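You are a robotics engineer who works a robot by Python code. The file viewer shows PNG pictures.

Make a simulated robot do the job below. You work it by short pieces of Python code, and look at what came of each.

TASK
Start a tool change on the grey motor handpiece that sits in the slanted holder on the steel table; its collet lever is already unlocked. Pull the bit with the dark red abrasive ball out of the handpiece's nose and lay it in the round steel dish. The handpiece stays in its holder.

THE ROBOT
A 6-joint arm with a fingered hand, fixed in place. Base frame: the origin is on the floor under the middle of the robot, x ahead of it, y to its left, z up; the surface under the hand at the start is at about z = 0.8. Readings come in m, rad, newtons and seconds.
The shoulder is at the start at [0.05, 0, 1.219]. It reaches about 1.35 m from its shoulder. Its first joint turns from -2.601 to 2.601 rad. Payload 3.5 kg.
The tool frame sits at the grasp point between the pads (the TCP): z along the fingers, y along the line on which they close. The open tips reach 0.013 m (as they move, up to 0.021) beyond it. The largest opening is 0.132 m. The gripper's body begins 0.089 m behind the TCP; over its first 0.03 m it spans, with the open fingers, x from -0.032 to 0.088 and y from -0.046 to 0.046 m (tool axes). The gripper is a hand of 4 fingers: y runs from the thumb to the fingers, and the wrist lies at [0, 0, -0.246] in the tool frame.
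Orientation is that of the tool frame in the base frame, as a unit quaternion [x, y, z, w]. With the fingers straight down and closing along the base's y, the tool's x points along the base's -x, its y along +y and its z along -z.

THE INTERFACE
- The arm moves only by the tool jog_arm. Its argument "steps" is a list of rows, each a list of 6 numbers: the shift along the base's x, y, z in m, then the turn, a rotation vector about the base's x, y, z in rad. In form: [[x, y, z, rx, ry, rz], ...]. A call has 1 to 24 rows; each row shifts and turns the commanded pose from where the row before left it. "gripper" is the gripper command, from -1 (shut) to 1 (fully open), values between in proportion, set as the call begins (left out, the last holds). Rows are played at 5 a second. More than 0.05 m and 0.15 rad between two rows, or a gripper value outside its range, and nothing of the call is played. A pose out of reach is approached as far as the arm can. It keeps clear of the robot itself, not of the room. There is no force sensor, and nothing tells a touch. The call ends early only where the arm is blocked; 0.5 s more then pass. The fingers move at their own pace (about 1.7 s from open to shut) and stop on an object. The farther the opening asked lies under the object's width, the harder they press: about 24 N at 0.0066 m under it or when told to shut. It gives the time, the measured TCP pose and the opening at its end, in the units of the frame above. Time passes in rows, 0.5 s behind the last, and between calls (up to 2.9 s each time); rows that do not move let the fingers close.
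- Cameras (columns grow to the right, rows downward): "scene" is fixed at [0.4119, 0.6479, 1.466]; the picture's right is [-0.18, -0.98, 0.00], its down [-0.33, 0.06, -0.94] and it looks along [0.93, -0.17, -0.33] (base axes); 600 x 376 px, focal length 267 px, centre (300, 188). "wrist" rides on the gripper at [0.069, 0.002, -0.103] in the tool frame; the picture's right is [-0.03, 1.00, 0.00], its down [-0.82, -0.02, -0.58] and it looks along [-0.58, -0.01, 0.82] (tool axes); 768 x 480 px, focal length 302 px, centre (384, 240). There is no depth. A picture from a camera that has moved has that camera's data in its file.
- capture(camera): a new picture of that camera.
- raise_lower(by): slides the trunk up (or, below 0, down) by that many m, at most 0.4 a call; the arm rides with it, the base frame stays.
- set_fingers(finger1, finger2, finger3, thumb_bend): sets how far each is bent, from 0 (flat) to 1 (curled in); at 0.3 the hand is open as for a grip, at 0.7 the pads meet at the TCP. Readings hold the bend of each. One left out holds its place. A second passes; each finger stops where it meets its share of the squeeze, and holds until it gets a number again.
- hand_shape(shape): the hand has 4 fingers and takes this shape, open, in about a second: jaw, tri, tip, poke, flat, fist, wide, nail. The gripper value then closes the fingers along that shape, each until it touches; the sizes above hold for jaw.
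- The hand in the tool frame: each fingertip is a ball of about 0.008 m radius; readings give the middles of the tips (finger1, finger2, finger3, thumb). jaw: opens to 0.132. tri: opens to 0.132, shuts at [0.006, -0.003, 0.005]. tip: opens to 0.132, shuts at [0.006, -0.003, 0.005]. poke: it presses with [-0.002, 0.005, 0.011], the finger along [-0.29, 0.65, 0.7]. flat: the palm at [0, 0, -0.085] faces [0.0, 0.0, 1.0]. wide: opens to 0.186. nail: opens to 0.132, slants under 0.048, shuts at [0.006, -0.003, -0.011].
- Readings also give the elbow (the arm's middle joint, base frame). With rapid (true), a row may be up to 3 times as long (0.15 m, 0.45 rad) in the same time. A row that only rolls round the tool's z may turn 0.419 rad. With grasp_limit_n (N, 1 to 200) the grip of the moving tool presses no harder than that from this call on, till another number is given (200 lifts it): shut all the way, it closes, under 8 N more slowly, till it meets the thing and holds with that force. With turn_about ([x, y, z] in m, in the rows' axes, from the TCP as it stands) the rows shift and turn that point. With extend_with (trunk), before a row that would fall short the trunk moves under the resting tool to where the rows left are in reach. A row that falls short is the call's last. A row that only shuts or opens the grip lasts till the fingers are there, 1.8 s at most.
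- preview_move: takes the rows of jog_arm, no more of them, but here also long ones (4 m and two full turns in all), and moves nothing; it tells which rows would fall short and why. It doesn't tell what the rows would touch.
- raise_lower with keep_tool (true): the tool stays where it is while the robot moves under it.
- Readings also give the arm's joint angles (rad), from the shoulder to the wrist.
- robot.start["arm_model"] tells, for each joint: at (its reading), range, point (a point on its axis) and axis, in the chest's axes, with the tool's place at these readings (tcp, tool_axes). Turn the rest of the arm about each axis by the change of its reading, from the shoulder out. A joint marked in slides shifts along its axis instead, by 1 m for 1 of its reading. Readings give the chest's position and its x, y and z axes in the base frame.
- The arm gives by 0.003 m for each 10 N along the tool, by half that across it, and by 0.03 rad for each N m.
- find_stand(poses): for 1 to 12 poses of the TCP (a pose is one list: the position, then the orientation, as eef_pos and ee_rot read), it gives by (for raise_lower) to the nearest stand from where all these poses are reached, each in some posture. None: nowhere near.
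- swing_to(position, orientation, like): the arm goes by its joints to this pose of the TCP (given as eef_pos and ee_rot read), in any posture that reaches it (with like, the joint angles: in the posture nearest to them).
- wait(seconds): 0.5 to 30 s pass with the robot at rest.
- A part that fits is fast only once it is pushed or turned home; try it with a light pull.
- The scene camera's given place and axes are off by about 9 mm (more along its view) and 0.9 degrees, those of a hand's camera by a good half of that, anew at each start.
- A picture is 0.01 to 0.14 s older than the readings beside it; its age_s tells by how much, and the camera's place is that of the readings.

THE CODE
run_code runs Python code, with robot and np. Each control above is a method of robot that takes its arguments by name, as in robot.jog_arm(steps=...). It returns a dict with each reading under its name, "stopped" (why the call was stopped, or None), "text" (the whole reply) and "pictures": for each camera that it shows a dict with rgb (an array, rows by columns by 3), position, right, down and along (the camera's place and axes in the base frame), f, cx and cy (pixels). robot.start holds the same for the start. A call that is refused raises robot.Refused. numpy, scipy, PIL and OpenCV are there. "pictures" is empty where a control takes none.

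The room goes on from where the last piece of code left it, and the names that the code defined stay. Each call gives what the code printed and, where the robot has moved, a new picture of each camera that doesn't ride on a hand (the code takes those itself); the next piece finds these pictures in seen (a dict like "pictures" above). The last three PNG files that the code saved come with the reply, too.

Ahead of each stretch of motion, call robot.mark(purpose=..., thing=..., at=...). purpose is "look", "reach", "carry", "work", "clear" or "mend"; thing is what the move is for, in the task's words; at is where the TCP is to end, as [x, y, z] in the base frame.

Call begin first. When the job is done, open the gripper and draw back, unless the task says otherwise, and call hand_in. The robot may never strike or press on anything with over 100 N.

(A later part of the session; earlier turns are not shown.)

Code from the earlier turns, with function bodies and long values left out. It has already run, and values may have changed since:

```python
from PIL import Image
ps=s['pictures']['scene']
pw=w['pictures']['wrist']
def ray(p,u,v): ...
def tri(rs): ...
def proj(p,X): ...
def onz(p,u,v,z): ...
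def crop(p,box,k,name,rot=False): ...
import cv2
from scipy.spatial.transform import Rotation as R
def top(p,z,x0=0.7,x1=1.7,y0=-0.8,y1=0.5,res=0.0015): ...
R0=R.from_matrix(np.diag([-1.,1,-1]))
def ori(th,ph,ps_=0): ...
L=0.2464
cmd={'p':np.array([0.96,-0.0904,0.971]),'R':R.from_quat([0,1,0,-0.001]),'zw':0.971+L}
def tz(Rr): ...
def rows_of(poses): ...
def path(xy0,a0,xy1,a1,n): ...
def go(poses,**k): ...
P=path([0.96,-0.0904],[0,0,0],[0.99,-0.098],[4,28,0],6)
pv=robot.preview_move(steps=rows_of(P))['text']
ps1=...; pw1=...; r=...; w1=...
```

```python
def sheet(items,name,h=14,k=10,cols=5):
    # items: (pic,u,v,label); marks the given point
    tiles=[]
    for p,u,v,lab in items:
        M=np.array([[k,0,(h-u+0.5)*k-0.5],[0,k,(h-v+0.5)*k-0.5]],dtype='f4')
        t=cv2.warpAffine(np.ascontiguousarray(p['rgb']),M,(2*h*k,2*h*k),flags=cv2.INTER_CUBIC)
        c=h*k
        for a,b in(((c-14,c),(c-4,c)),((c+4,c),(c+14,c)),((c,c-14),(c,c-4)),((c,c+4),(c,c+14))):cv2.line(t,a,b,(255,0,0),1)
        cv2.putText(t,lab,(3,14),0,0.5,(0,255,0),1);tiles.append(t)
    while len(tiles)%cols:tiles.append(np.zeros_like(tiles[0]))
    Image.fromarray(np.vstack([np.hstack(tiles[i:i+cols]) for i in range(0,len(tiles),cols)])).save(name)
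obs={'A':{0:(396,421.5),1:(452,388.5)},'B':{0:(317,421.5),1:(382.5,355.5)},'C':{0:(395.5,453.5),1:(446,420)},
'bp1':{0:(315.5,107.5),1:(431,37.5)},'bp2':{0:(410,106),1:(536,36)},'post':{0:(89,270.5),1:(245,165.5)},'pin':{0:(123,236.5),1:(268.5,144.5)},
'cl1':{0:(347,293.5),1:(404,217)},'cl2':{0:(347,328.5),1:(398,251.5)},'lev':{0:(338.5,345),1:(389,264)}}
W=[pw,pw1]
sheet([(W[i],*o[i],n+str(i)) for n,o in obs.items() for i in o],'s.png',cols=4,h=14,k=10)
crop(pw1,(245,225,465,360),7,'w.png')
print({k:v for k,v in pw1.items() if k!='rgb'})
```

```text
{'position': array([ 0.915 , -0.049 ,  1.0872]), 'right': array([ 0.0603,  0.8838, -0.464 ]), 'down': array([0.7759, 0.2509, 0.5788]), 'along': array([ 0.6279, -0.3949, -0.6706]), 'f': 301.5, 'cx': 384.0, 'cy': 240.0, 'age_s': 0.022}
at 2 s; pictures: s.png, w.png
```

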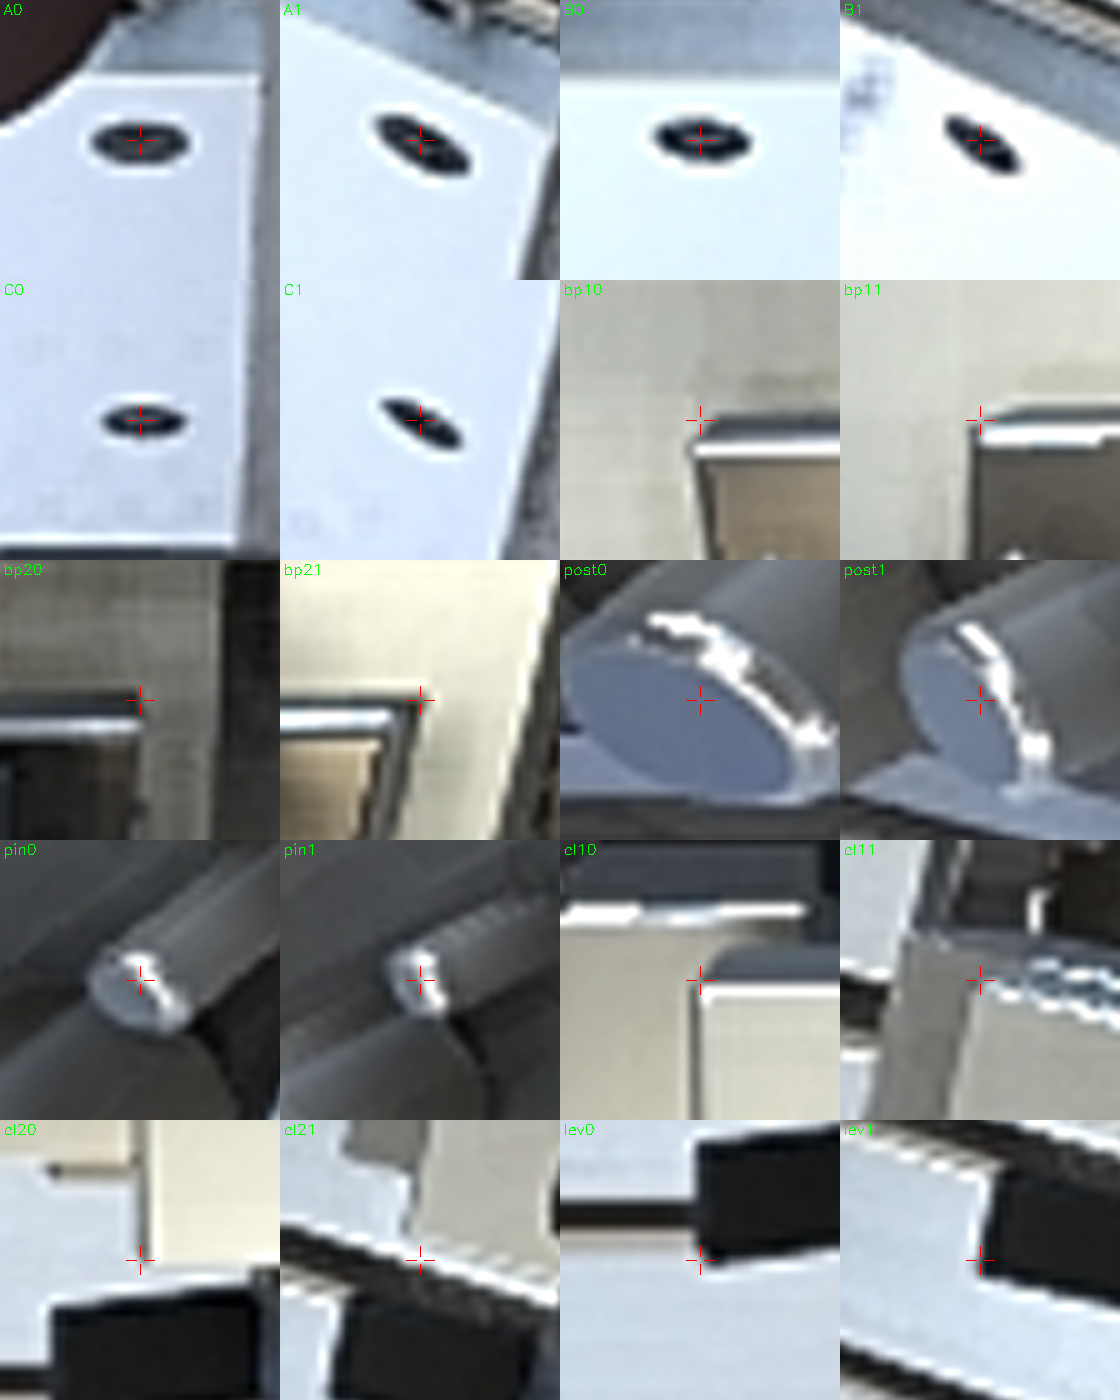

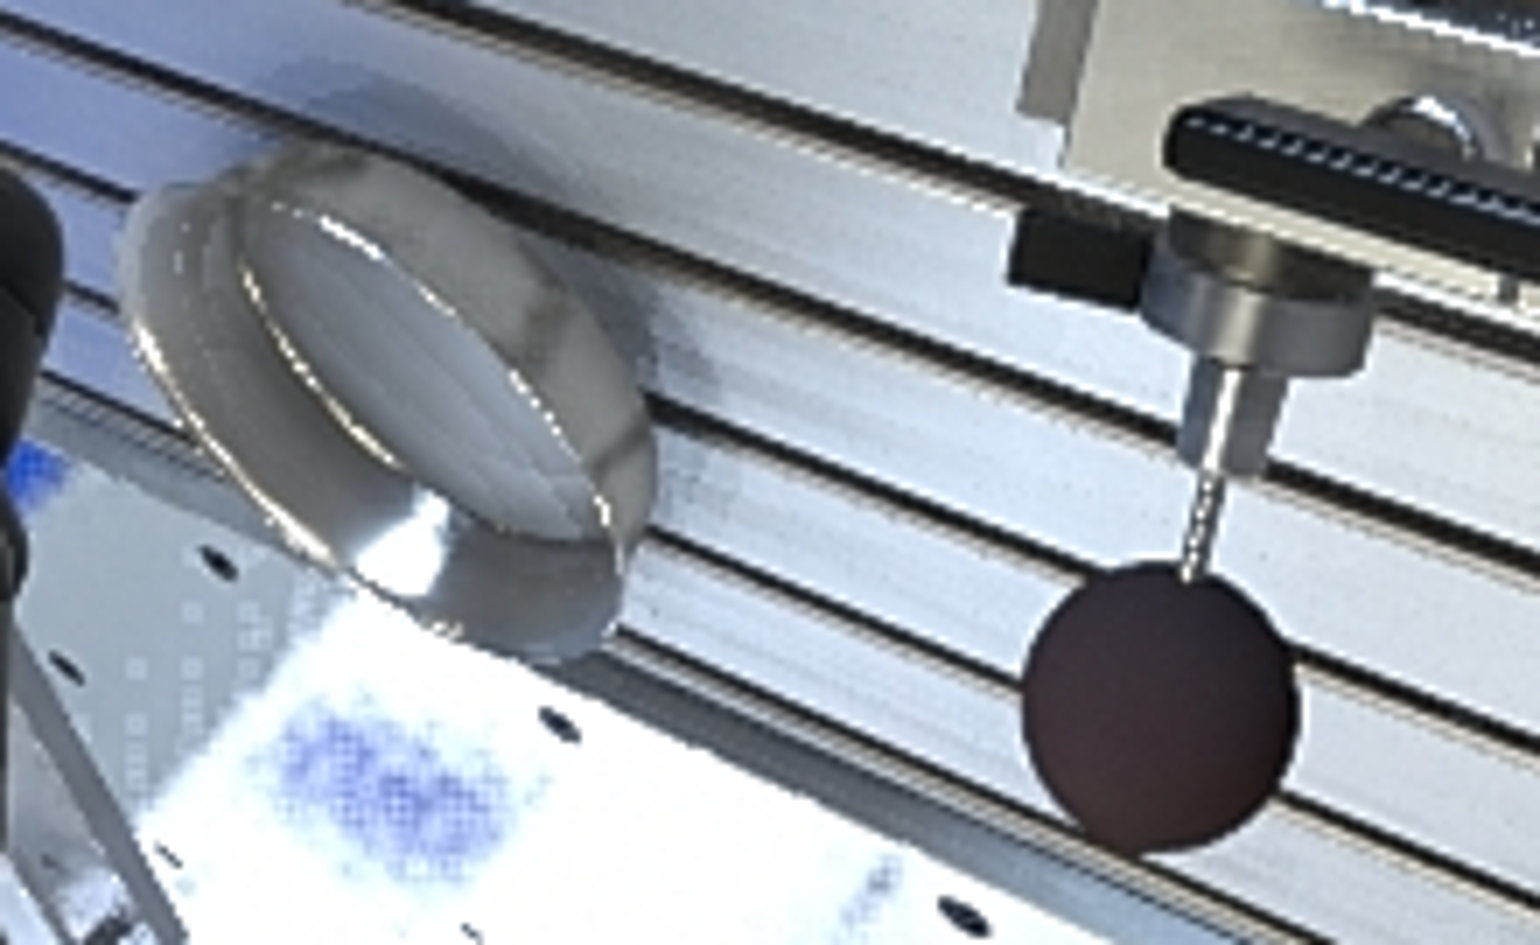

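```python
from scipy.optimize import least_squares
from scipy.ndimage import map_coordinates
def camdir(p,u,v):
    d=np.stack([(np.array(u)-p['cx'])/p['f'],(np.array(v)-p['cy'])/p['f'],np.ones_like(np.array(u,dtype=float))],-1)
    return d/np.linalg.norm(d,axis=-1,keepdims=True)
def fitball(p,u,v,rpx,span=4,angs=None):
    g=p['rgb'].astype(float)[...,1]
    c=camdir(p,u,v);a=np.arccos(c@camdir(p,u+rpx,v))
    for it in range(3):
        e1=np.cross(c,[0,1,0]);e1/=np.linalg.norm(e1);e2=np.cross(c,e1);pts=[]
        for t in (np.linspace(0,2*np.pi,90,endpoint=False) if angs is None else angs):
            aa=a+np.linspace(-span,span,41)/p['f']
            D=np.cos(aa)[:,None]*c+np.sin(aa)[:,None]*(np.cos(t)*e1+np.sin(t)*e2)
            U=p['cx']+p['f']*D[:,0]/D[:,2];V=p['cy']+p['f']*D[:,1]/D[:,2]
            pr=map_coordinates(g,[V-0.5,U-0.5],order=1)
            lo,hi=pr[:6].mean(),pr[-6:].mean()
            if hi-lo<50 or lo>90:continue
            m=(lo+hi)/2;i=np.argmax(pr>m);f=(m-pr[i-1])/(pr[i]-pr[i-1]);pts.append(D[i-1]*(1-f)+D[i]*f)
        pts=np.array(pts);pts/=np.linalg.norm(pts,axis=1,keepdims=True)
        def res(x):
            cc=camdir(p,x[0],x[1]);return (np.arccos(pts@cc)-x[2])*p['f']
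        s=least_squares(res,[u,v,a],loss='soft_l1',f_scale=0.2);u,v,a=s.x;c=camdir(p,u,v)
    print('ball',u.round(2),v.round(2),'half angle',a.round(5),'n',len(pts),'rms',np.std(s.fun).round(2))
    return u,v,a
b0=fitball(pw,375,397.5,20.5);b1=fitball(pw1,410.7,326,20)
obs={'A':{0:(396,421.8),1:(452.3,389.0),'s':(411.2,230.8)},'B':{0:(317.2,421.6),1:(382.7,356),'s':(436.8,229.3)},'C':{0:(395.9,453.7),1:(446.2,420.4),'s':(397.5,218.8)},
'D':{1:(325,328.4),'s':(460.3,227.3)},
'bp1':{0:(314.8,110.3),1:(430.3,39)},'bp2':{0:(410.2,105.5),1:(535.8,35.6)},'post':{0:(86.7,272.6),1:(242.5,167.2),'s':(535.6,266.6)},'pin':{0:(121.3,238.3),1:(266.8,145.6)},
'cl1':{0:(346.6,294.3),1:(403.5,217.3)},'cl2':{0:(347.5,329),1:(397.3,249.3)},'lev':{0:(338.8,345.8),1:(388.7,265.2)},
'f1':{1:(309,129.5),'s':(525.4,282.8)},'f2':{1:(320.5,189.5),'s':(507.5,270.3)},
'ball':{0:b0[:2],1:b1[:2],'s':(474.6,244.4)}}
PIC={0:pw,1:pw1,'s':ps1}
sheet([(PIC[i],*o[i],n+str(i)) for n,o in obs.items() for i in o if i=='s' or n in('f1','f2','D')],'s.png',cols=4,h=14,k=10)
def axes(p): return np.array([p['right'],p['down'],p['along']]).T
def corr(p,e):
    A=axes(p);A2=A@R.from_rotvec(e[3:6]).as_matrix();q=dict(p)
    q['position']=p['position']+A@e[:3];q['right'],q['down'],q['along']=A2.T;return q
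BALL={0:b0[2],1:b1[2]}
def BA(verbose=True):
    names=list(obs);ws=[k for k in PIC if k!='s']
    X0=np.array([tri([ray(PIC[i],*obs[n][i]) for i in obs[n]])[0] for n in names])
    def cams(x):
        C={'s':corr(PIC['s'],x[6:12])}
        for j,k in enumerate(ws):C[k]=corr(PIC[k],x[:6]+x[13+6*j:19+6*j])
        return C
    o=13+6*len(ws)
    def res(x):
        C=cams(x);X=dict(zip(names,x[o:].reshape(-1,3)));r=[]
        for n in names:
            for i,uv in obs[n].items():
                sg=0.15 if (n=='ball' and i!='s') else 0.3 if n in 'ABCD' else 0.6
                r+=list((proj(C[i],X[n])-uv)/sg)
        for i,a in BALL.items(): r.append((np.arcsin(x[12]/np.linalg.norm(X['ball']-C[i]['position']))-a)*301/0.15)
        r+=list(x[:3]/0.003)+list(x[3:6]/0.005)+list(x[6:9]/0.006)+list(x[9:12]/0.009)
        for j in range(len(ws)): r+=list(x[13+6*j:16+6*j]/0.0004)+list(x[16+6*j:19+6*j]/0.0012)
        zs=[X[n][2] for n in 'ABCD'];r+=[(z-np.mean(zs))/0.0003 for z in zs]
        r.append((X['f1'][2]-X['f2'][2])/0.0005)
        return np.array(r)
    x0=np.r_[np.zeros(12),0.015,np.zeros(6*len(ws)),X0.ravel()]
    s=least_squares(res,x0,loss='soft_l1',x_scale=0.001);x=s.x
    sd=np.sqrt(np.diag(np.linalg.inv(s.jac.T@s.jac)))
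    X=dict(zip(names,x[o:].reshape(-1,3)));C=cams(x)
    if verbose:
        print('cost',s.cost,'wrist',x[:6].round(4),sd[:6].round(4),'scene',x[6:12].round(4),'r',x[12].round(4))
        for j,n in enumerate(names):print(n,X[n].round(4),sd[o+3*j:o+3*j+3].round(4),[(i,(proj(C[i],X[n])-uv).round(1).tolist()) for i,uv in obs[n].items()])
    return X,C,x
X,C,xx=BA()
```

```text
ball 375.42 396.97 half angle 0.06107 n 86 rms 0.57
ball 410.58 325.69 half angle 0.06343 n 83 rms 0.78
cost 7.740738649113988 wrist [ 0.0006 -0.0006  0.0013 -0.0014  0.0022  0.0001] [0.0015 0.0027 0.0021 0.0033 0.0046 0.0037] scene [ 0.001  -0.0024 -0.0019 -0.0119  0.0036 -0.0111] r 0.0141
A [ 1.4239 -0.083   0.843 ] [0.0065 0.0024 0.0029] [(0, [0.1, 0.0]), (1, [-0.0, 0.0]), ('s', [0.2, 0.1])]
B [ 1.4192 -0.2124  0.8431] [0.0067 0.0032 0.0029] [(0, [0.0, -0.1]), (1, [-0.1, -0.1]), ('s', [-0.5, -0.0])]
C [ 1.5536 -0.0835  0.8431] [0.0078 0.0028 0.0029] [(0, [-0.1, 0.1]), (1, [0.2, -0.0]), ('s', [0.0, -0.1])]
D [ 1.4146 -0.3401  0.8431] [0.0072 0.0047 0.003 ] [(1, [-0.1, 0.1]), ('s', [-0.0, 0.4])]
bp1 [ 0.9419 -0.1426  0.8371] [0.0033 0.0021 0.0044] [(0, [-0.1, 0.1]), (1, [0.1, -0.1])]
bp2 [ 0.9411 -0.0719  0.8337] [0.0033 0.0017 0.0042] [(0, [-0.1, 0.2]), (1, [0.1, -0.1])]
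post [ 1.0582 -0.3485  0.8801] [0.0053 0.007  0.0054] [(0, [-0.1, 0.1]), (1, [0.6, -0.1]), ('s', [0.6, -1.1])]
pin [ 1.0354 -0.3189  0.8626] [0.0046 0.0058 0.0053] [(0, [-0.1, 0.2]), (1, [0.2, -0.2])]
cl1 [ 1.0236 -0.116   0.9451] [0.0037 0.0017 0.0021] [(0, [-0.1, 0.1]), (1, [0.1, -0.1])]
cl2 [ 1.0417 -0.1159  0.9561] [0.0039 0.0017 0.0021] [(0, [0.2, -0.3]), (1, [-0.3, 0.3])]
lev [ 1.0589 -0.1232  0.9556] [0.0041 0.0018 0.0021] [(0, [0.1, -0.2]), (1, [-0.2, 0.2])]
f1 [ 1.0185 -0.2693  0.8456] [0.0047 0.0064 0.0071] [(1, [0.0, 0.0]), ('s', [0.1, 0.1])]
f2 [ 1.0895 -0.2713  0.8455] [0.0062 0.0066 0.0071] [(1, [0.1, 0.0]), ('s', [0.2, -0.1])]
ball [ 1.0972 -0.101   0.9692] [0.0039 0.0016 0.0015] [(0, [0.0, -0.0]), (1, [-0.0, -0.0]), ('s', [-0.4, -0.1])]
at 2 s; pictures: s.png
```

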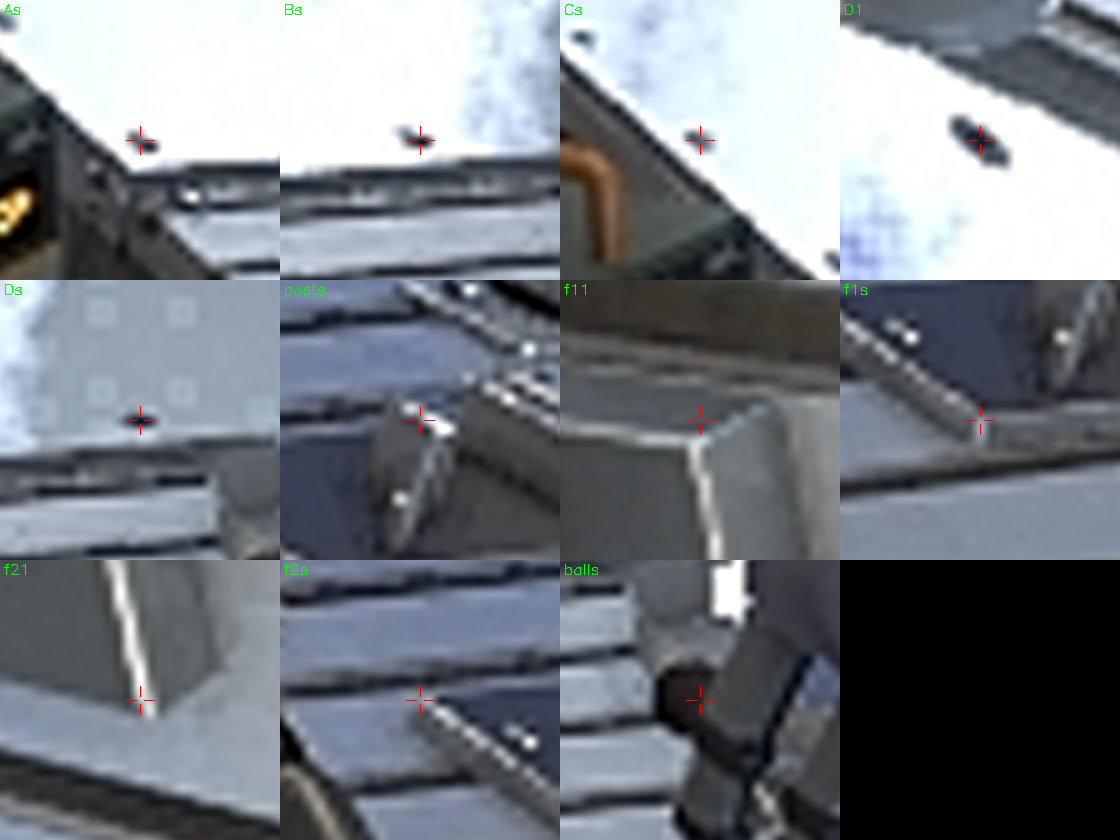

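```python
obs['f1'][1]=(308.3,131.7);obs['f2'][1]=(321.2,190.6);obs['A']['s']=(411.4,231.0);obs['B']['s']=(436.4,229.1);obs['f2']['s']=(508,270.3)
X,C,xx=BA()
def circ(p,pts,z):
    Q=np.array([onz(p,u,v,z)[:2] for u,v in pts])
    s=least_squares(lambda x:np.linalg.norm(Q-x[:2],axis=1)-x[2],[*Q.mean(0),0.06]);return s.x.round(4),np.std(s.fun).round(4)
cv=lambda L_:[(245+a/7,225+b/7) for a,b in L_]
rim=cv([(135,330),(190,420),(260,510),(330,565),(440,630),(540,660),(610,625),(608,520),(550,415),(440,300),(350,235),(280,205),(170,187),(122,240)])
base=cv([(300,140),(380,152),(460,190),(540,260),(620,355),(655,440)])
flo=cv([(245,265),(290,350),(350,430),(400,470),(510,530),(600,540)])
for z in(0.83,0.833):print('base',z,circ(C[1],base,z),'floor',circ(C[1],flo,z+0.002))
for z in(0.85,0.855,0.86,0.865):print('rim',z,circ(C[1],rim,z))
Image.fromarray(np.hstack([top(C[i],0.83,x0=0.85,x1=1.5,y0=-0.55,y1=0.0,res=0.001) for i in(0,1,'s')])).save('t.png')
crop(pw1,(370,200,500,360),7,'w.png')
```

```text
cost 6.7755347842310805 wrist [ 0.0005 -0.0006  0.0009 -0.0017  0.0007 -0.0013] [0.0015 0.0026 0.0021 0.0033 0.0043 0.0037] scene [ 0.0007 -0.0031 -0.0011 -0.0116  0.0039 -0.0102] r 0.0141
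A [ 1.4248 -0.0834  0.8429] [0.0063 0.0023 0.0029] [(0, [0.1, 0.0]), (1, [-0.0, -0.0]), ('s', [0.0, -0.1])]
B [ 1.4211 -0.2133  0.8429] [0.0065 0.003  0.0029] [(0, [0.0, -0.0]), (1, [-0.1, 0.0]), ('s', [-0.1, 0.1])]
C [ 1.555  -0.0839  0.8429] [0.0077 0.0027 0.0029] [(0, [-0.1, 0.1]), (1, [0.1, -0.0]), ('s', [0.0, -0.1])]
D [ 1.4168 -0.3417  0.8429] [0.0071 0.0045 0.0029] [(1, [-0.0, 0.1]), ('s', [-0.0, 0.3])]
bp1 [ 0.9418 -0.1432  0.837 ] [0.0033 0.0021 0.0043] [(0, [-0.0, 0.1]), (1, [0.0, -0.1])]
bp2 [ 0.941  -0.0724  0.8333] [0.0032 0.0016 0.0042] [(0, [-0.1, 0.2]), (1, [0.1, -0.1])]
post [ 1.0583 -0.3494  0.8805] [0.0053 0.007  0.0054] [(0, [-0.1, 0.1]), (1, [0.6, -0.1]), ('s', [1.0, -1.2])]
pin [ 1.0355 -0.3198  0.863 ] [0.0046 0.0059 0.0053] [(0, [-0.1, 0.2]), (1, [0.2, -0.2])]
cl1 [ 1.0237 -0.1164  0.9451] [0.0037 0.0017 0.0021] [(0, [-0.1, 0.1]), (1, [0.1, -0.1])]
cl2 [ 1.0418 -0.1163  0.9561] [0.0039 0.0017 0.0021] [(0, [0.2, -0.3]), (1, [-0.3, 0.3])]
lev [ 1.0592 -0.1236  0.9557] [0.0041 0.0018 0.0021] [(0, [0.1, -0.2]), (1, [-0.2, 0.2])]
f1 [ 1.022  -0.2738  0.8435] [0.0047 0.0065 0.0071] [(1, [0.1, 0.0]), ('s', [0.2, -0.1])]
f2 [ 1.0925 -0.2738  0.8435] [0.0062 0.0066 0.0071] [(1, [-0.1, -0.1]), ('s', [-0.4, -0.1])]
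ball [ 1.0975 -0.1013  0.9693] [0.0039 0.0016 0.0015] [(0, [0.0, -0.0]), (1, [-0.0, -0.0]), ('s', [-0.2, 0.0])]
base 0.83 (array([ 1.2866, -0.36  ,  0.0656]), np.float64(0.0006)) floor (array([ 1.2875, -0.357 ,  0.0622]), np.float64(0.001))
base 0.833 (array([ 1.2823, -0.3564,  0.0648]), np.float64(0.0006)) floor (array([ 1.2831, -0.3533,  0.0614]), np.float64(0.001))
rim 0.85 (array([ 1.3033, -0.3714,  0.0774]), np.float64(0.0013))
rim 0.855 (array([ 1.2951, -0.3646,  0.0758]), np.float64(0.0013))
rim 0.86 (array([ 1.2869, -0.3578,  0.0741]), np.float64(0.0013))
rim 0.865 (array([ 1.2786, -0.351 ,  0.0725]), np.float64(0.0012))
at 2 s; pictures: t.png, w.png
```

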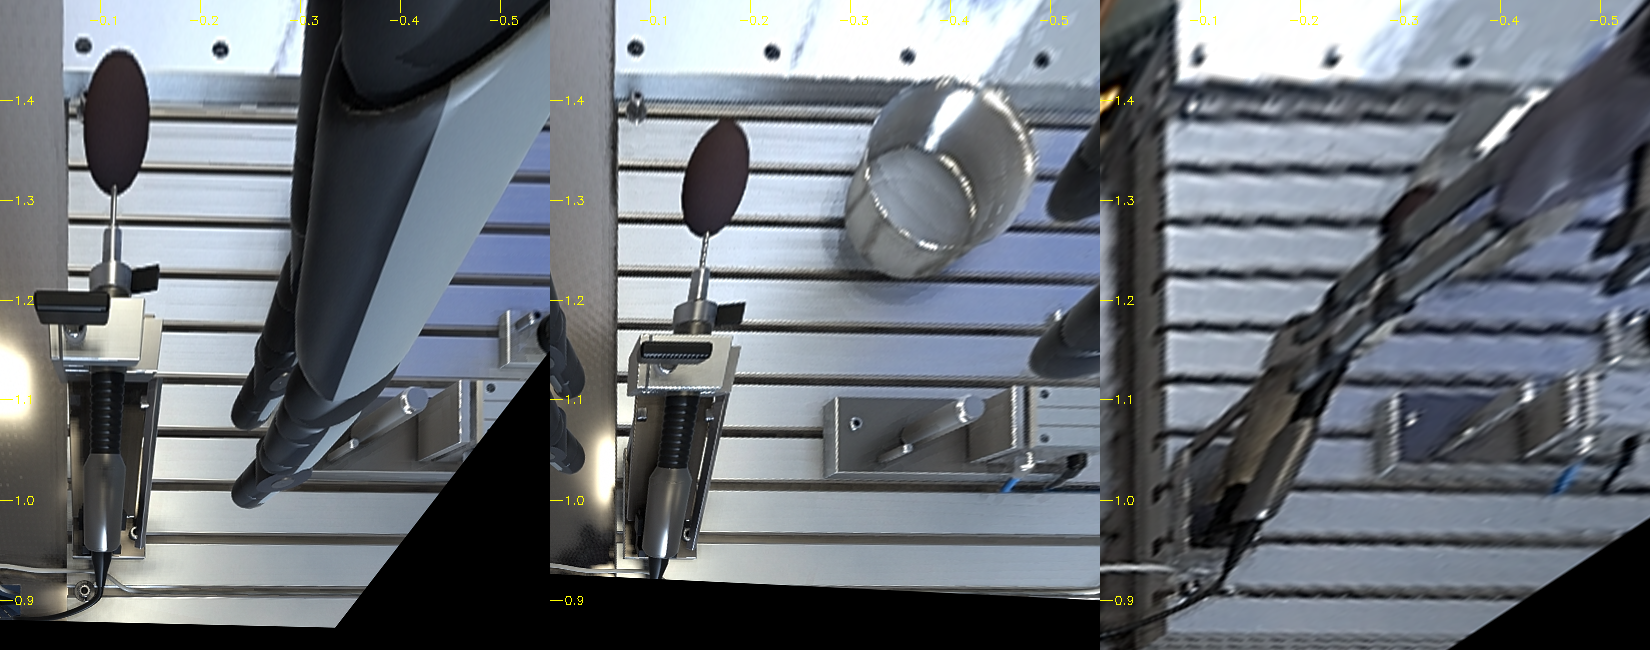

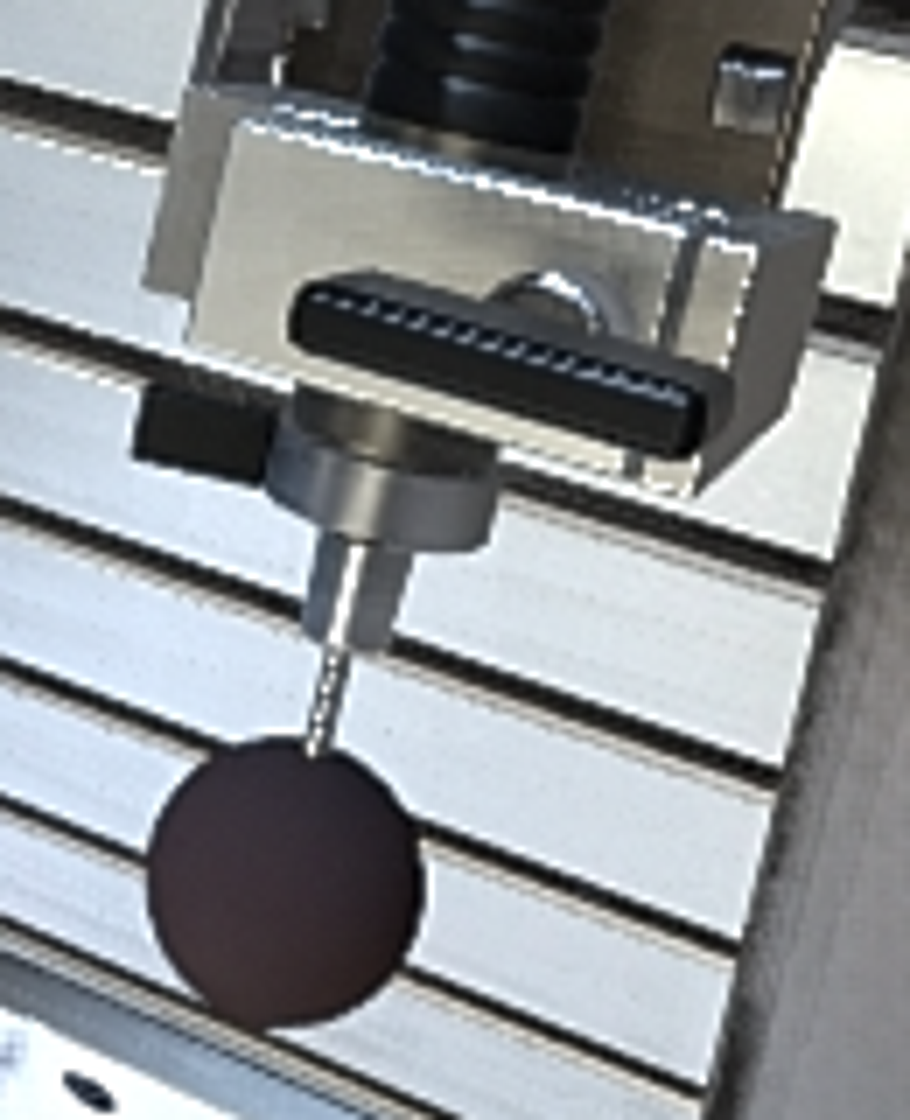

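```python
for n,a,b in(('wingR',(378.3,322.8),(413.6,242.1)),('wingL',(433.3,322.8),(468.6,256.4)),('shank@ball',(375.2,377.6),(414.9,308)),):
    print(n,tri([ray(C[0],*a),ray(C[1],*b)]))
for p,rr in((pw,robot.start),(pw1,w1)):
    Rt=R.from_quat(rr['ee_rot']).as_matrix();print(Rt.T@(p['position']-rr['eef_pos']),(Rt.T@axes(p)).T.round(4).tolist())
# unwrap about a guessed axis: rows = distance back from the ball, columns = sideways in mm
def unwrap(p,B,ax,a0=-0.02,a1=0.24,w=0.03,res=0.0002):
    n=np.cross(ax,B-p['position']);n/=np.linalg.norm(n)
    aa=np.arange(a0,a1,res);ss=np.arange(-w,w+1e-9,res)
    D=B-aa[None,:,None]*ax+ss[:,None,None]*n-p['position'];zz=D@p['along']
    u=p['cx']+p['f']*(D@p['right'])/zz;v=p['cy']+p['f']*(D@p['down'])/zz
    im=cv2.remap(np.ascontiguousarray(p['rgb']),(u-0.5).astype('f4'),(v-0.5).astype('f4'),cv2.INTER_CUBIC)
    im=(255*(im/255.)**0.6).astype('u1')
    c=len(ss)//2
    for a in np.arange(0,a1,0.01):
        x=int((a-a0)/res);cv2.line(im,(x-4,c),(x+4,c),(255,0,0),1);cv2.line(im,(x,0),(x,8),(255,255,0),1);cv2.putText(im,'%d'%round(a*1000),(x-10,22),0,0.4,(255,255,0),1)
    return im
def axv(el,yaw): el,yaw=np.radians([el,yaw]);return np.array([np.cos(el)*np.cos(yaw),np.cos(el)*np.sin(yaw),np.sin(el)])
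Image.fromarray(np.vstack([unwrap(C[i],X['ball'],axv(30,0)) for i in(0,1)]+[unwrap(corr(ps,xx[6:12]),X['ball'],axv(30,0)),unwrap(C['s'],X['ball'],axv(30,0))])).save('t.png')
```

```text
wingR (array([ 1.01472044, -0.09658075,  0.97464088]), [np.float64(0.00039661112022153986), np.float64(0.00039661112022147644)])
wingL (array([ 1.01525629, -0.06843497,  0.9741076 ]), [np.float64(0.0001386045668419489), np.float64(0.0001386045668418608)])
shank@ball (array([ 1.08604365, -0.10114944,  0.96204192]), [np.float64(3.862118885711526e-05), np.float64(3.8621188857319975e-05)])
[ 0.06840926 -0.0006     -0.10456339] [[-0.0252, 0.9997, 0.0003], [-0.815, -0.0204, -0.5791], [-0.5789, -0.0149, 0.8152]]
Traceback (most recent call last):
  File "code9", line 5, in <module>
    Rt=R.from_quat(rr['ee_rot']).as_matrix();print(Rt.T@(p['position']-rr['eef_pos']),(Rt.T@axes(p)).T.round(4).tolist())
                   ~~^^^^^^^^^^
KeyError: 'ee_rot'
at 2 s; pictures: none, as the robot has not moved
```

```python
for p,rr in((pw,robot.start),(pw1,r)):
    Rt=R.from_quat(rr['ee_rot']).as_matrix();print(Rt.T@(p['position']-rr['eef_pos']),(Rt.T@axes(p)).T.round(4).tolist())
def unwrap(p,B,ax,a0=-0.02,a1=0.24,w=0.03,res=0.0002):
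    n=np.cross(ax,B-p['position']);n/=np.linalg.norm(n)
    aa=np.arange(a0,a1,res);ss=np.arange(-w,w+1e-9,res)
    D=B-aa[None,:,None]*ax+ss[:,None,None]*n-p['position'];zz=D@p['along']
    u=p['cx']+p['f']*(D@p['right'])/zz;v=p['cy']+p['f']*(D@p['down'])/zz
    im=cv2.remap(np.ascontiguousarray(p['rgb']),(u-0.5).astype('f4'),(v-0.5).astype('f4'),cv2.INTER_CUBIC)
    im=(255*(im/255.)**0.6).astype('u1')
    c=len(ss)//2
    for a in np.arange(0,a1,0.01):
        x=int((a-a0)/res);cv2.line(im,(x-4,c),(x+4,c),(255,0,0),1);cv2.line(im,(x,0),(x,8),(255,255,0),1);cv2.putText(im,'%d'%round(a*1000),(x-10,22),0,0.4,(255,255,0),1)
    return im
def axv(el,yaw): el,yaw=np.radians([el,yaw]);return np.array([np.cos(el)*np.cos(yaw),np.cos(el)*np.sin(yaw),np.sin(el)])
Image.fromarray(np.vstack([unwrap(C[i],X['ball'],axv(30,0)) for i in(0,1)]+[unwrap(corr(ps,xx[6:12]),X['ball'],axv(30,0)),unwrap(C['s'],X['ball'],axv(30,0))])).save('t.png')
```

```text
[ 0.06840926 -0.0006     -0.10456339] [[-0.0252, 0.9997, 0.0003], [-0.815, -0.0204, -0.5791], [-0.5789, -0.0149, 0.8152]]
[ 0.06878945  0.00244682 -0.10370407] [[-0.0251, 0.9997, 0.0012], [-0.8178, -0.0198, -0.5752], [-0.5749, -0.0154, 0.818]]
at 2 s; pictures: t.png
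```

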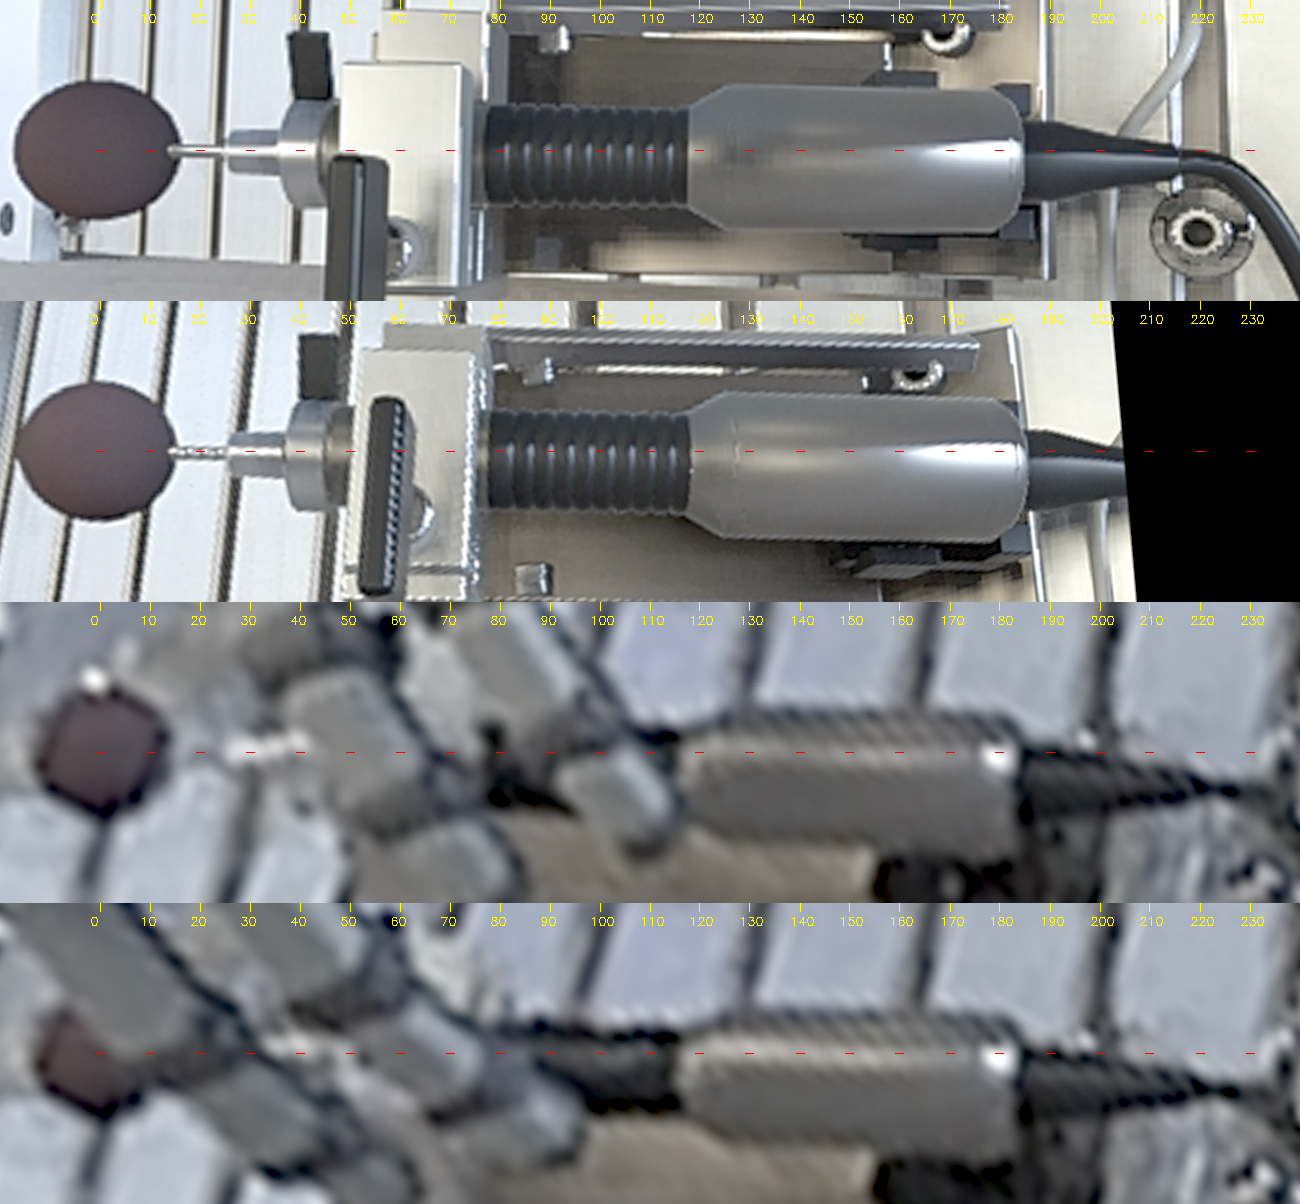

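```python
EL,YAW,PH,DE=32.,-0.7,28.,15.
def gori(ph,de=None):
    de=DE if de is None else de
    return R.from_euler('z',YAW,degrees=True)*R.from_euler('y',-EL,degrees=True)*R.from_euler('x',-ph,degrees=True)*R.from_euler('y',-de,degrees=True)*R0
def spath(xy1,R1,n,ease=0.6):
    Ra=cmd['R'];w0=cmd['p'][:2]-L*Ra.as_matrix()[:2,2];w1_=np.array(xy1)-L*R1.as_matrix()[:2,2];rv=(R1*Ra.inv()).as_rotvec();out=[]
    for i in range(1,n+1):
        s=i/n;s=(1-ease)*s+ease*(3*s*s-2*s**3)
        Rr=R.from_rotvec(rv*s)*Ra;xy=w0+s*(w1_-w0)+L*Rr.as_matrix()[:2,2]
        out.append((np.array([xy[0],xy[1],tz(Rr)]),Rr))
    return out
def trunk(by):
    r=robot.raise_lower(by=float(by));cmd['zw']+=by;cmd['p']=cmd['p']+[0,0,by];print(r['text']);print('cmd',cmd['p'].round(4));return r
CM={0:(np.array([0.9597,-0.0913,0.9724]),R0),1:(cmd['p'].copy(),cmd['R'])}
def shot(k):
    p=robot.capture(camera='wrist')['pictures']['wrist'];PIC[k]=p;CM[k]=(cmd['p'].copy(),cmd['R']);return p
HOLD=np.array([0.0165,0,0.001])
Rg=gori(PH);Tg=X['ball']-Rg.apply(HOLD);print('grasp tcp',Tg)
P=spath(Tg[:2],Rg,8)
pv=robot.preview_move(steps=rows_of(P))['text'];print(pv)
if pv.startswith('every row'):
    robot.mark(purpose='reach',thing='bit with the dark red abrasive ball',at=[float(a) for a in Tg])
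    r=go(P);p2=shot(2)
    r=trunk(Tg[2]+0.04-cmd['p'][2]);p3=shot(3)
    Image.fromarray(p2['rgb']).resize((1536,960),Image.LANCZOS).save('w.png')
    Image.fromarray(p3['rgb']).resize((1536,960),Image.LANCZOS).save('t.png')
    print([proj(corr(p,xx[:6]),X['ball']) for p in(p2,p3)])
```

```text
grasp tcp [ 1.10841171 -0.09896153  0.98149101]
every row is in reach
fingertips at the last pose, as now bent (base frame): [[1.119, -0.039, 1.03], [1.144, -0.035, 1.055], [1.106, -0.165, 1.114], [1.081, -0.169, 1.088]]
time_s: 3.8
eef_pos: [1.1089, -0.1001, 1.0733]
ee_rot: [0.043, 0.89, -0.24, 0.386]
grip_width: 0.1318
shape: jaw
bend: [0.3, 0.3, 0.3, 0.3]
fingertips: [[0.0175, 0.074, 0.0051], [-0.0174, 0.0741, 0.0059], [-0.0174, -0.074, 0.0056], [0.0176, -0.0746, 0.0044]]
joint angles: [-0.014, 0.0, 0.18, 0.236, -0.674, -0.852, -1.199]
elbow: [0.844, 0.0118, 1.2205]
joints allow a turn about the tool's z of: [4.189, -1.745]
trunk travel left (down, up): [-0.884, 0.086]
chest position: [-0.0009, 0.0004, 1.2188]
chest axes: [[1.0, 0.0, -0.0001], [0.0, 1.0, -0.0001], [0.0001, 0.0001, 1.0]]
cmd [ 1.1084 -0.099   1.073 ] rot err [ 0.0044 -0.0017 -0.0017]
time_s: 4.9
eef_pos: [1.1085, -0.1, 1.0238]
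ee_rot: [0.043, 0.89, -0.24, 0.385]
grip_width: 0.1318
shape: jaw
bend: [0.3, 0.3, 0.3, 0.3]
fingertips: [[0.0175, 0.074, 0.0051], [-0.0174, 0.0741, 0.0059], [-0.0174, -0.074, 0.0056], [0.0176, -0.0746, 0.0044]]
joint angles: [-0.014, 0.0, 0.18, 0.236, -0.674, -0.852, -1.199]
elbow: [0.8434, 0.0111, 1.1689]
trunk travel left (down, up): [-0.832, 0.138]
chest position: [-0.0006, 0.0006, 1.1686]
chest axes: [[1.0, 0.0, 0.0001], [0.0, 1.0, 0.0], [-0.0001, 0.0, 1.0]]
cmd [ 1.1084 -0.099   1.0215]
[array([473.78302347, -21.63146505]), array([427.46130815,  97.78085236])]
at 5 s; pictures: scene, w.png, t.png
```

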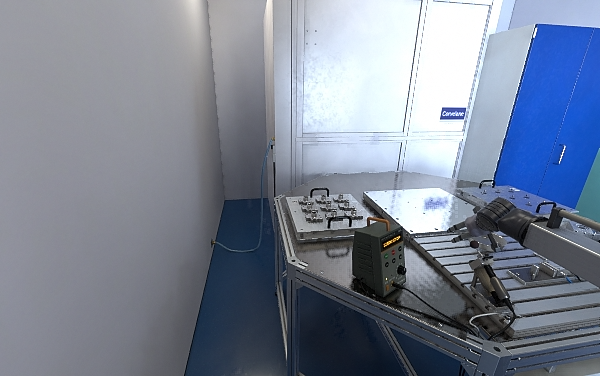

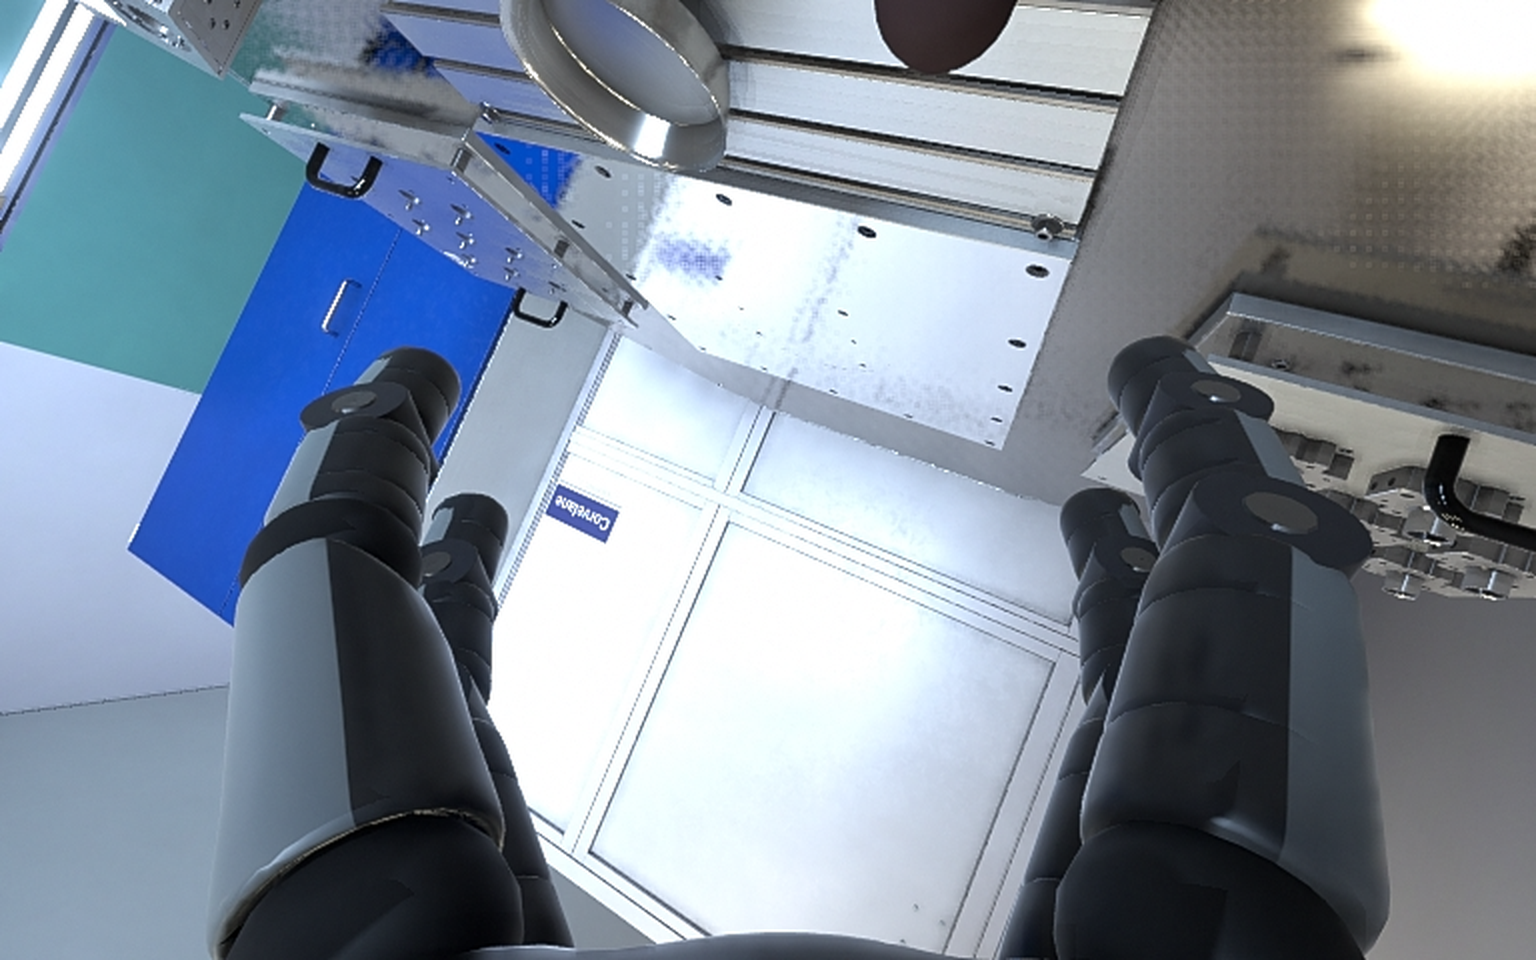

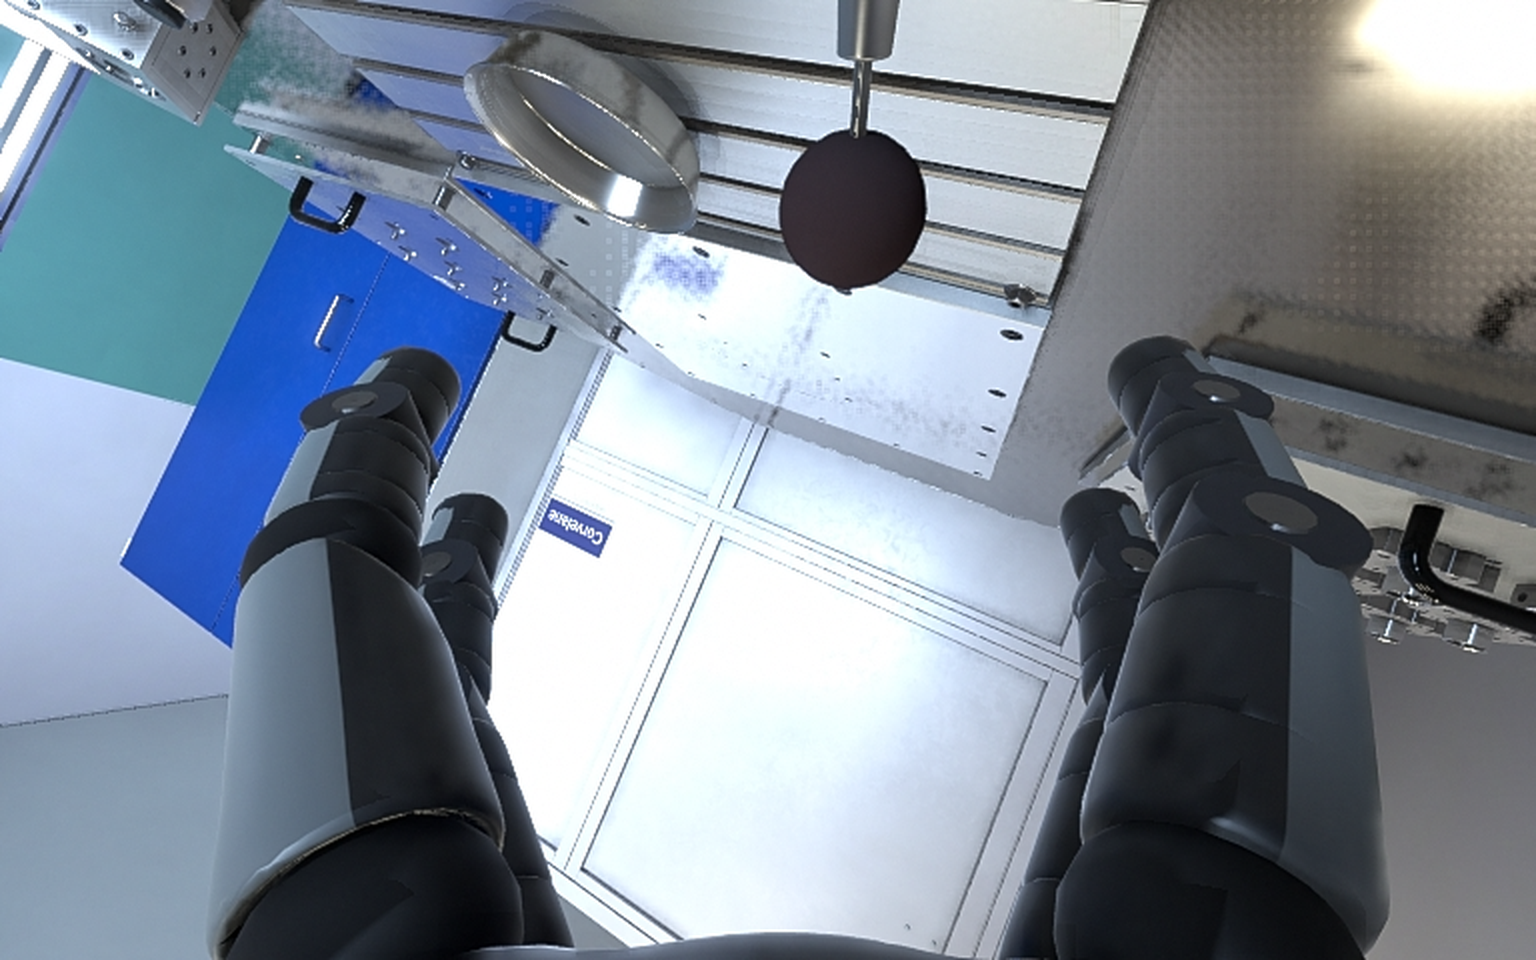

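```python
def blob(p,u,v,h=8):
    g=p['rgb'].astype(float).mean(2);u0,v0=int(u),int(v);w=g[v0-h:v0+h+1,u0-h:u0+h+1]
    from scipy import ndimage as ni
    m=w<0.6*np.median(w);lab,n=ni.label(ni.binary_fill_holes(m));l=lab[h,h] or lab.flat[np.argmin(w)]
    ys,xs=np.nonzero(lab==l);return (round(xs.mean()+u0-h+0.5,2),round(ys.mean()+v0-h+0.5,2))
obs['E']={1:blob(PIC[1],276,305.3)}
for n,k,u,v in(('A',2,1037,271),('B',2,866,232),('D',2,724,199),('C',2,1017,343),('E',2,603,172),('A',3,1011,335),('C',3,997,393),('D',3,701,252),('E',3,582,220)):
    obs[n][k]=blob(PIC[k],u/2,v/2)
b3=fitball(PIC[3],426.7,104.5,34,span=5);obs['ball'][3]=b3[:2];BALL[3]=b3[2]
sheet([(PIC[i],*o[i],n+str(i)) for n,o in obs.items() for i in o if i in(2,3) and n!='ball'],'s.png',cols=5,h=12,k=10)
for k in CM:
    p=PIC[k];Rt=CM[k][1].as_matrix();print(k,(Rt.T@(p['position']-CM[k][0])).round(4),(Rt.T@axes(p)).T.round(4).tolist())
def BA(verbose=True):
    names=list(obs);ws=[k for k in PIC if k!='s']
    X0=np.array([tri([ray(PIC[i],*obs[n][i]) for i in obs[n]])[0] for n in names])
    def cams(x):
        C={'s':corr(PIC['s'],x[6:12])}
        for j,k in enumerate(ws):C[k]=corr(PIC[k],x[:6]+x[13+6*j:19+6*j])
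        return C
    o=13+6*len(ws)
    def res(x):
        C=cams(x);X=dict(zip(names,x[o:].reshape(-1,3)));r=[]
        for n in names:
            for i,uv in obs[n].items():
                sg=0.2 if (n=='ball' and i!='s') else 0.3 if n in 'ABCDE' else 0.6
                r+=list((proj(C[i],X[n])-uv)/sg)
        for i,a in BALL.items(): r.append((np.arcsin(x[12]/np.linalg.norm(X['ball']-C[i]['position']))-a)*301/0.15)
        r+=list(x[:3]/0.003)+list(x[3:6]/0.005)+list(x[6:9]/0.006)+list(x[9:12]/0.009)
        for j in range(len(ws)): r+=list(x[13+6*j:16+6*j]/0.0008)+list(x[16+6*j:19+6*j]/0.002)
        zs=[X[n][2] for n in 'ABCDE'];r+=[(z-np.mean(zs))/0.0003 for z in zs]
        r.append((X['f1'][2]-X['f2'][2])/0.0005)
        return np.array(r)
    x0=np.r_[np.zeros(12),0.015,np.zeros(6*len(ws)),X0.ravel()]
    s=least_squares(res,x0,loss='soft_l1',x_scale=0.001);x=s.x
    sd=np.sqrt(np.diag(np.linalg.inv(s.jac.T@s.jac)))
    X=dict(zip(names,x[o:].reshape(-1,3)));C=cams(x)
    if verbose:
        print('cost',s.cost,'wrist',x[:6].round(4),sd[:6].round(4),'scene',x[6:12].round(4),'r',x[12].round(4))
        print(x[13:o].reshape(-1,6).round(4))
        for j,n in enumerate(names):print(n,X[n].round(4),sd[o+3*j:o+3*j+3].round(4),[(i,(proj(C[i],X[n])-uv).round(1).tolist()) for i,uv in obs[n].items()])
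    return X,C,x
X,C,xx=BA()
```

```text
ball 425.79 106.36 half angle 0.1095 n 81 rms 0.83
0 [ 0.0679  0.0003 -0.1033] [[-0.0252, 0.9997, 0.0004], [-0.8162, -0.0204, -0.5775], [-0.5773, -0.0149, 0.8164]]
1 [ 6.880e-02  1.000e-04 -1.041e-01] [[-0.0278, 0.9996, -0.0025], [-0.8144, -0.0241, -0.5798], [-0.5796, -0.0141, 0.8147]]
2 [ 0.0669 -0.     -0.1026] [[-0.0292, 0.9996, -0.0022], [-0.8158, -0.0251, -0.5778], [-0.5775, -0.0152, 0.8162]]
3 [ 0.068  -0.001  -0.1036] [[-0.0287, 0.9996, -0.0026], [-0.8157, -0.0249, -0.5778], [-0.5776, -0.0145, 0.8162]]
cost 12.803724378584494 wrist [ 0.0006 -0.0009 -0.0022 -0.0023 -0.0044 -0.0096] [0.002  0.0018 0.0013 0.0039 0.0033 0.0027] scene [ 0.0018 -0.0011 -0.0064 -0.0112  0.0002 -0.0182] r 0.0141
[[ 0.0006  0.0004  0.0001 -0.0011 -0.0004 -0.0007]
 [-0.0007  0.      0.     -0.0027  0.0008  0.0005]
 [-0.0002 -0.0005 -0.0003  0.0027 -0.0003 -0.0004]
 [ 0.0003  0.      0.0001  0.0007 -0.0006 -0.0002]]
A [ 1.4252 -0.0827  0.8451] [0.0051 0.0026 0.0035] [(0, [0.1, 0.0]), (1, [-0.1, 0.0]), ('s', [0.1, -0.0]), (2, [0.0, -0.1]), (3, [-0.0, -0.0])]
B [ 1.4242 -0.2137  0.8451] [0.0052 0.0033 0.0036] [(0, [0.0, -0.1]), (1, [-0.0, 0.0]), ('s', [-0.2, 0.1]), (2, [-0.1, 0.0])]
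C [ 1.5561 -0.0827  0.8451] [0.0069 0.0029 0.0036] [(0, [-0.1, 0.1]), (1, [0.1, -0.1]), ('s', [0.1, -0.1]), (2, [0.1, 0.0]), (3, [0.0, -0.0])]
D [ 1.4231 -0.3446  0.8451] [0.0053 0.0045 0.0036] [(1, [0.0, 0.2]), ('s', [-0.2, 0.2]), (2, [-0.1, -0.1]), (3, [0.0, 0.1])]
bp1 [ 0.9404 -0.1444  0.8404] [0.0022 0.0027 0.0053] [(0, [-0.0, 0.1]), (1, [0.0, -0.1])]
bp2 [ 0.9393 -0.0738  0.8362] [0.0021 0.0022 0.0051] [(0, [-0.1, 0.1]), (1, [0.1, -0.1])]
post [ 1.0578 -0.3499  0.8856] [0.0044 0.0074 0.0056] [(0, [-0.1, 0.1]), (1, [0.6, -0.1]), ('s', [1.3, -1.0])]
pin [ 1.035  -0.3207  0.8675] [0.0037 0.0065 0.0057] [(0, [-0.1, 0.2]), (1, [0.2, -0.2])]
cl1 [ 1.022  -0.1163  0.9482] [0.0023 0.0023 0.0028] [(0, [-0.1, 0.1]), (1, [0.1, -0.1])]
cl2 [ 1.04   -0.116   0.9593] [0.0025 0.0023 0.0027] [(0, [0.2, -0.3]), (1, [-0.3, 0.3])]
lev [ 1.0574 -0.1233  0.9589] [0.0027 0.0024 0.0027] [(0, [0.1, -0.2]), (1, [-0.2, 0.2])]
f1 [ 1.0204 -0.2731  0.8495] [0.0039 0.007  0.0072] [(1, [0.1, 0.1]), ('s', [0.4, -0.0])]
f2 [ 1.0906 -0.2728  0.8495] [0.0056 0.007  0.0072] [(1, [-0.0, -0.1]), ('s', [-0.1, -0.1])]
ball [ 1.0955 -0.1007  0.9723] [0.002  0.0022 0.002 ] [(0, [0.0, 0.0]), (1, [-0.0, -0.0]), ('s', [-0.1, 0.3]), (3, [0.0, 0.0])]
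E [ 1.4226 -0.4756  0.8451] [0.0055 0.0059 0.0036] [(1, [0.0, 0.1]), (2, [0.1, 0.0]), (3, [-0.1, -0.1])]
at 5 s; pictures: s.png
```

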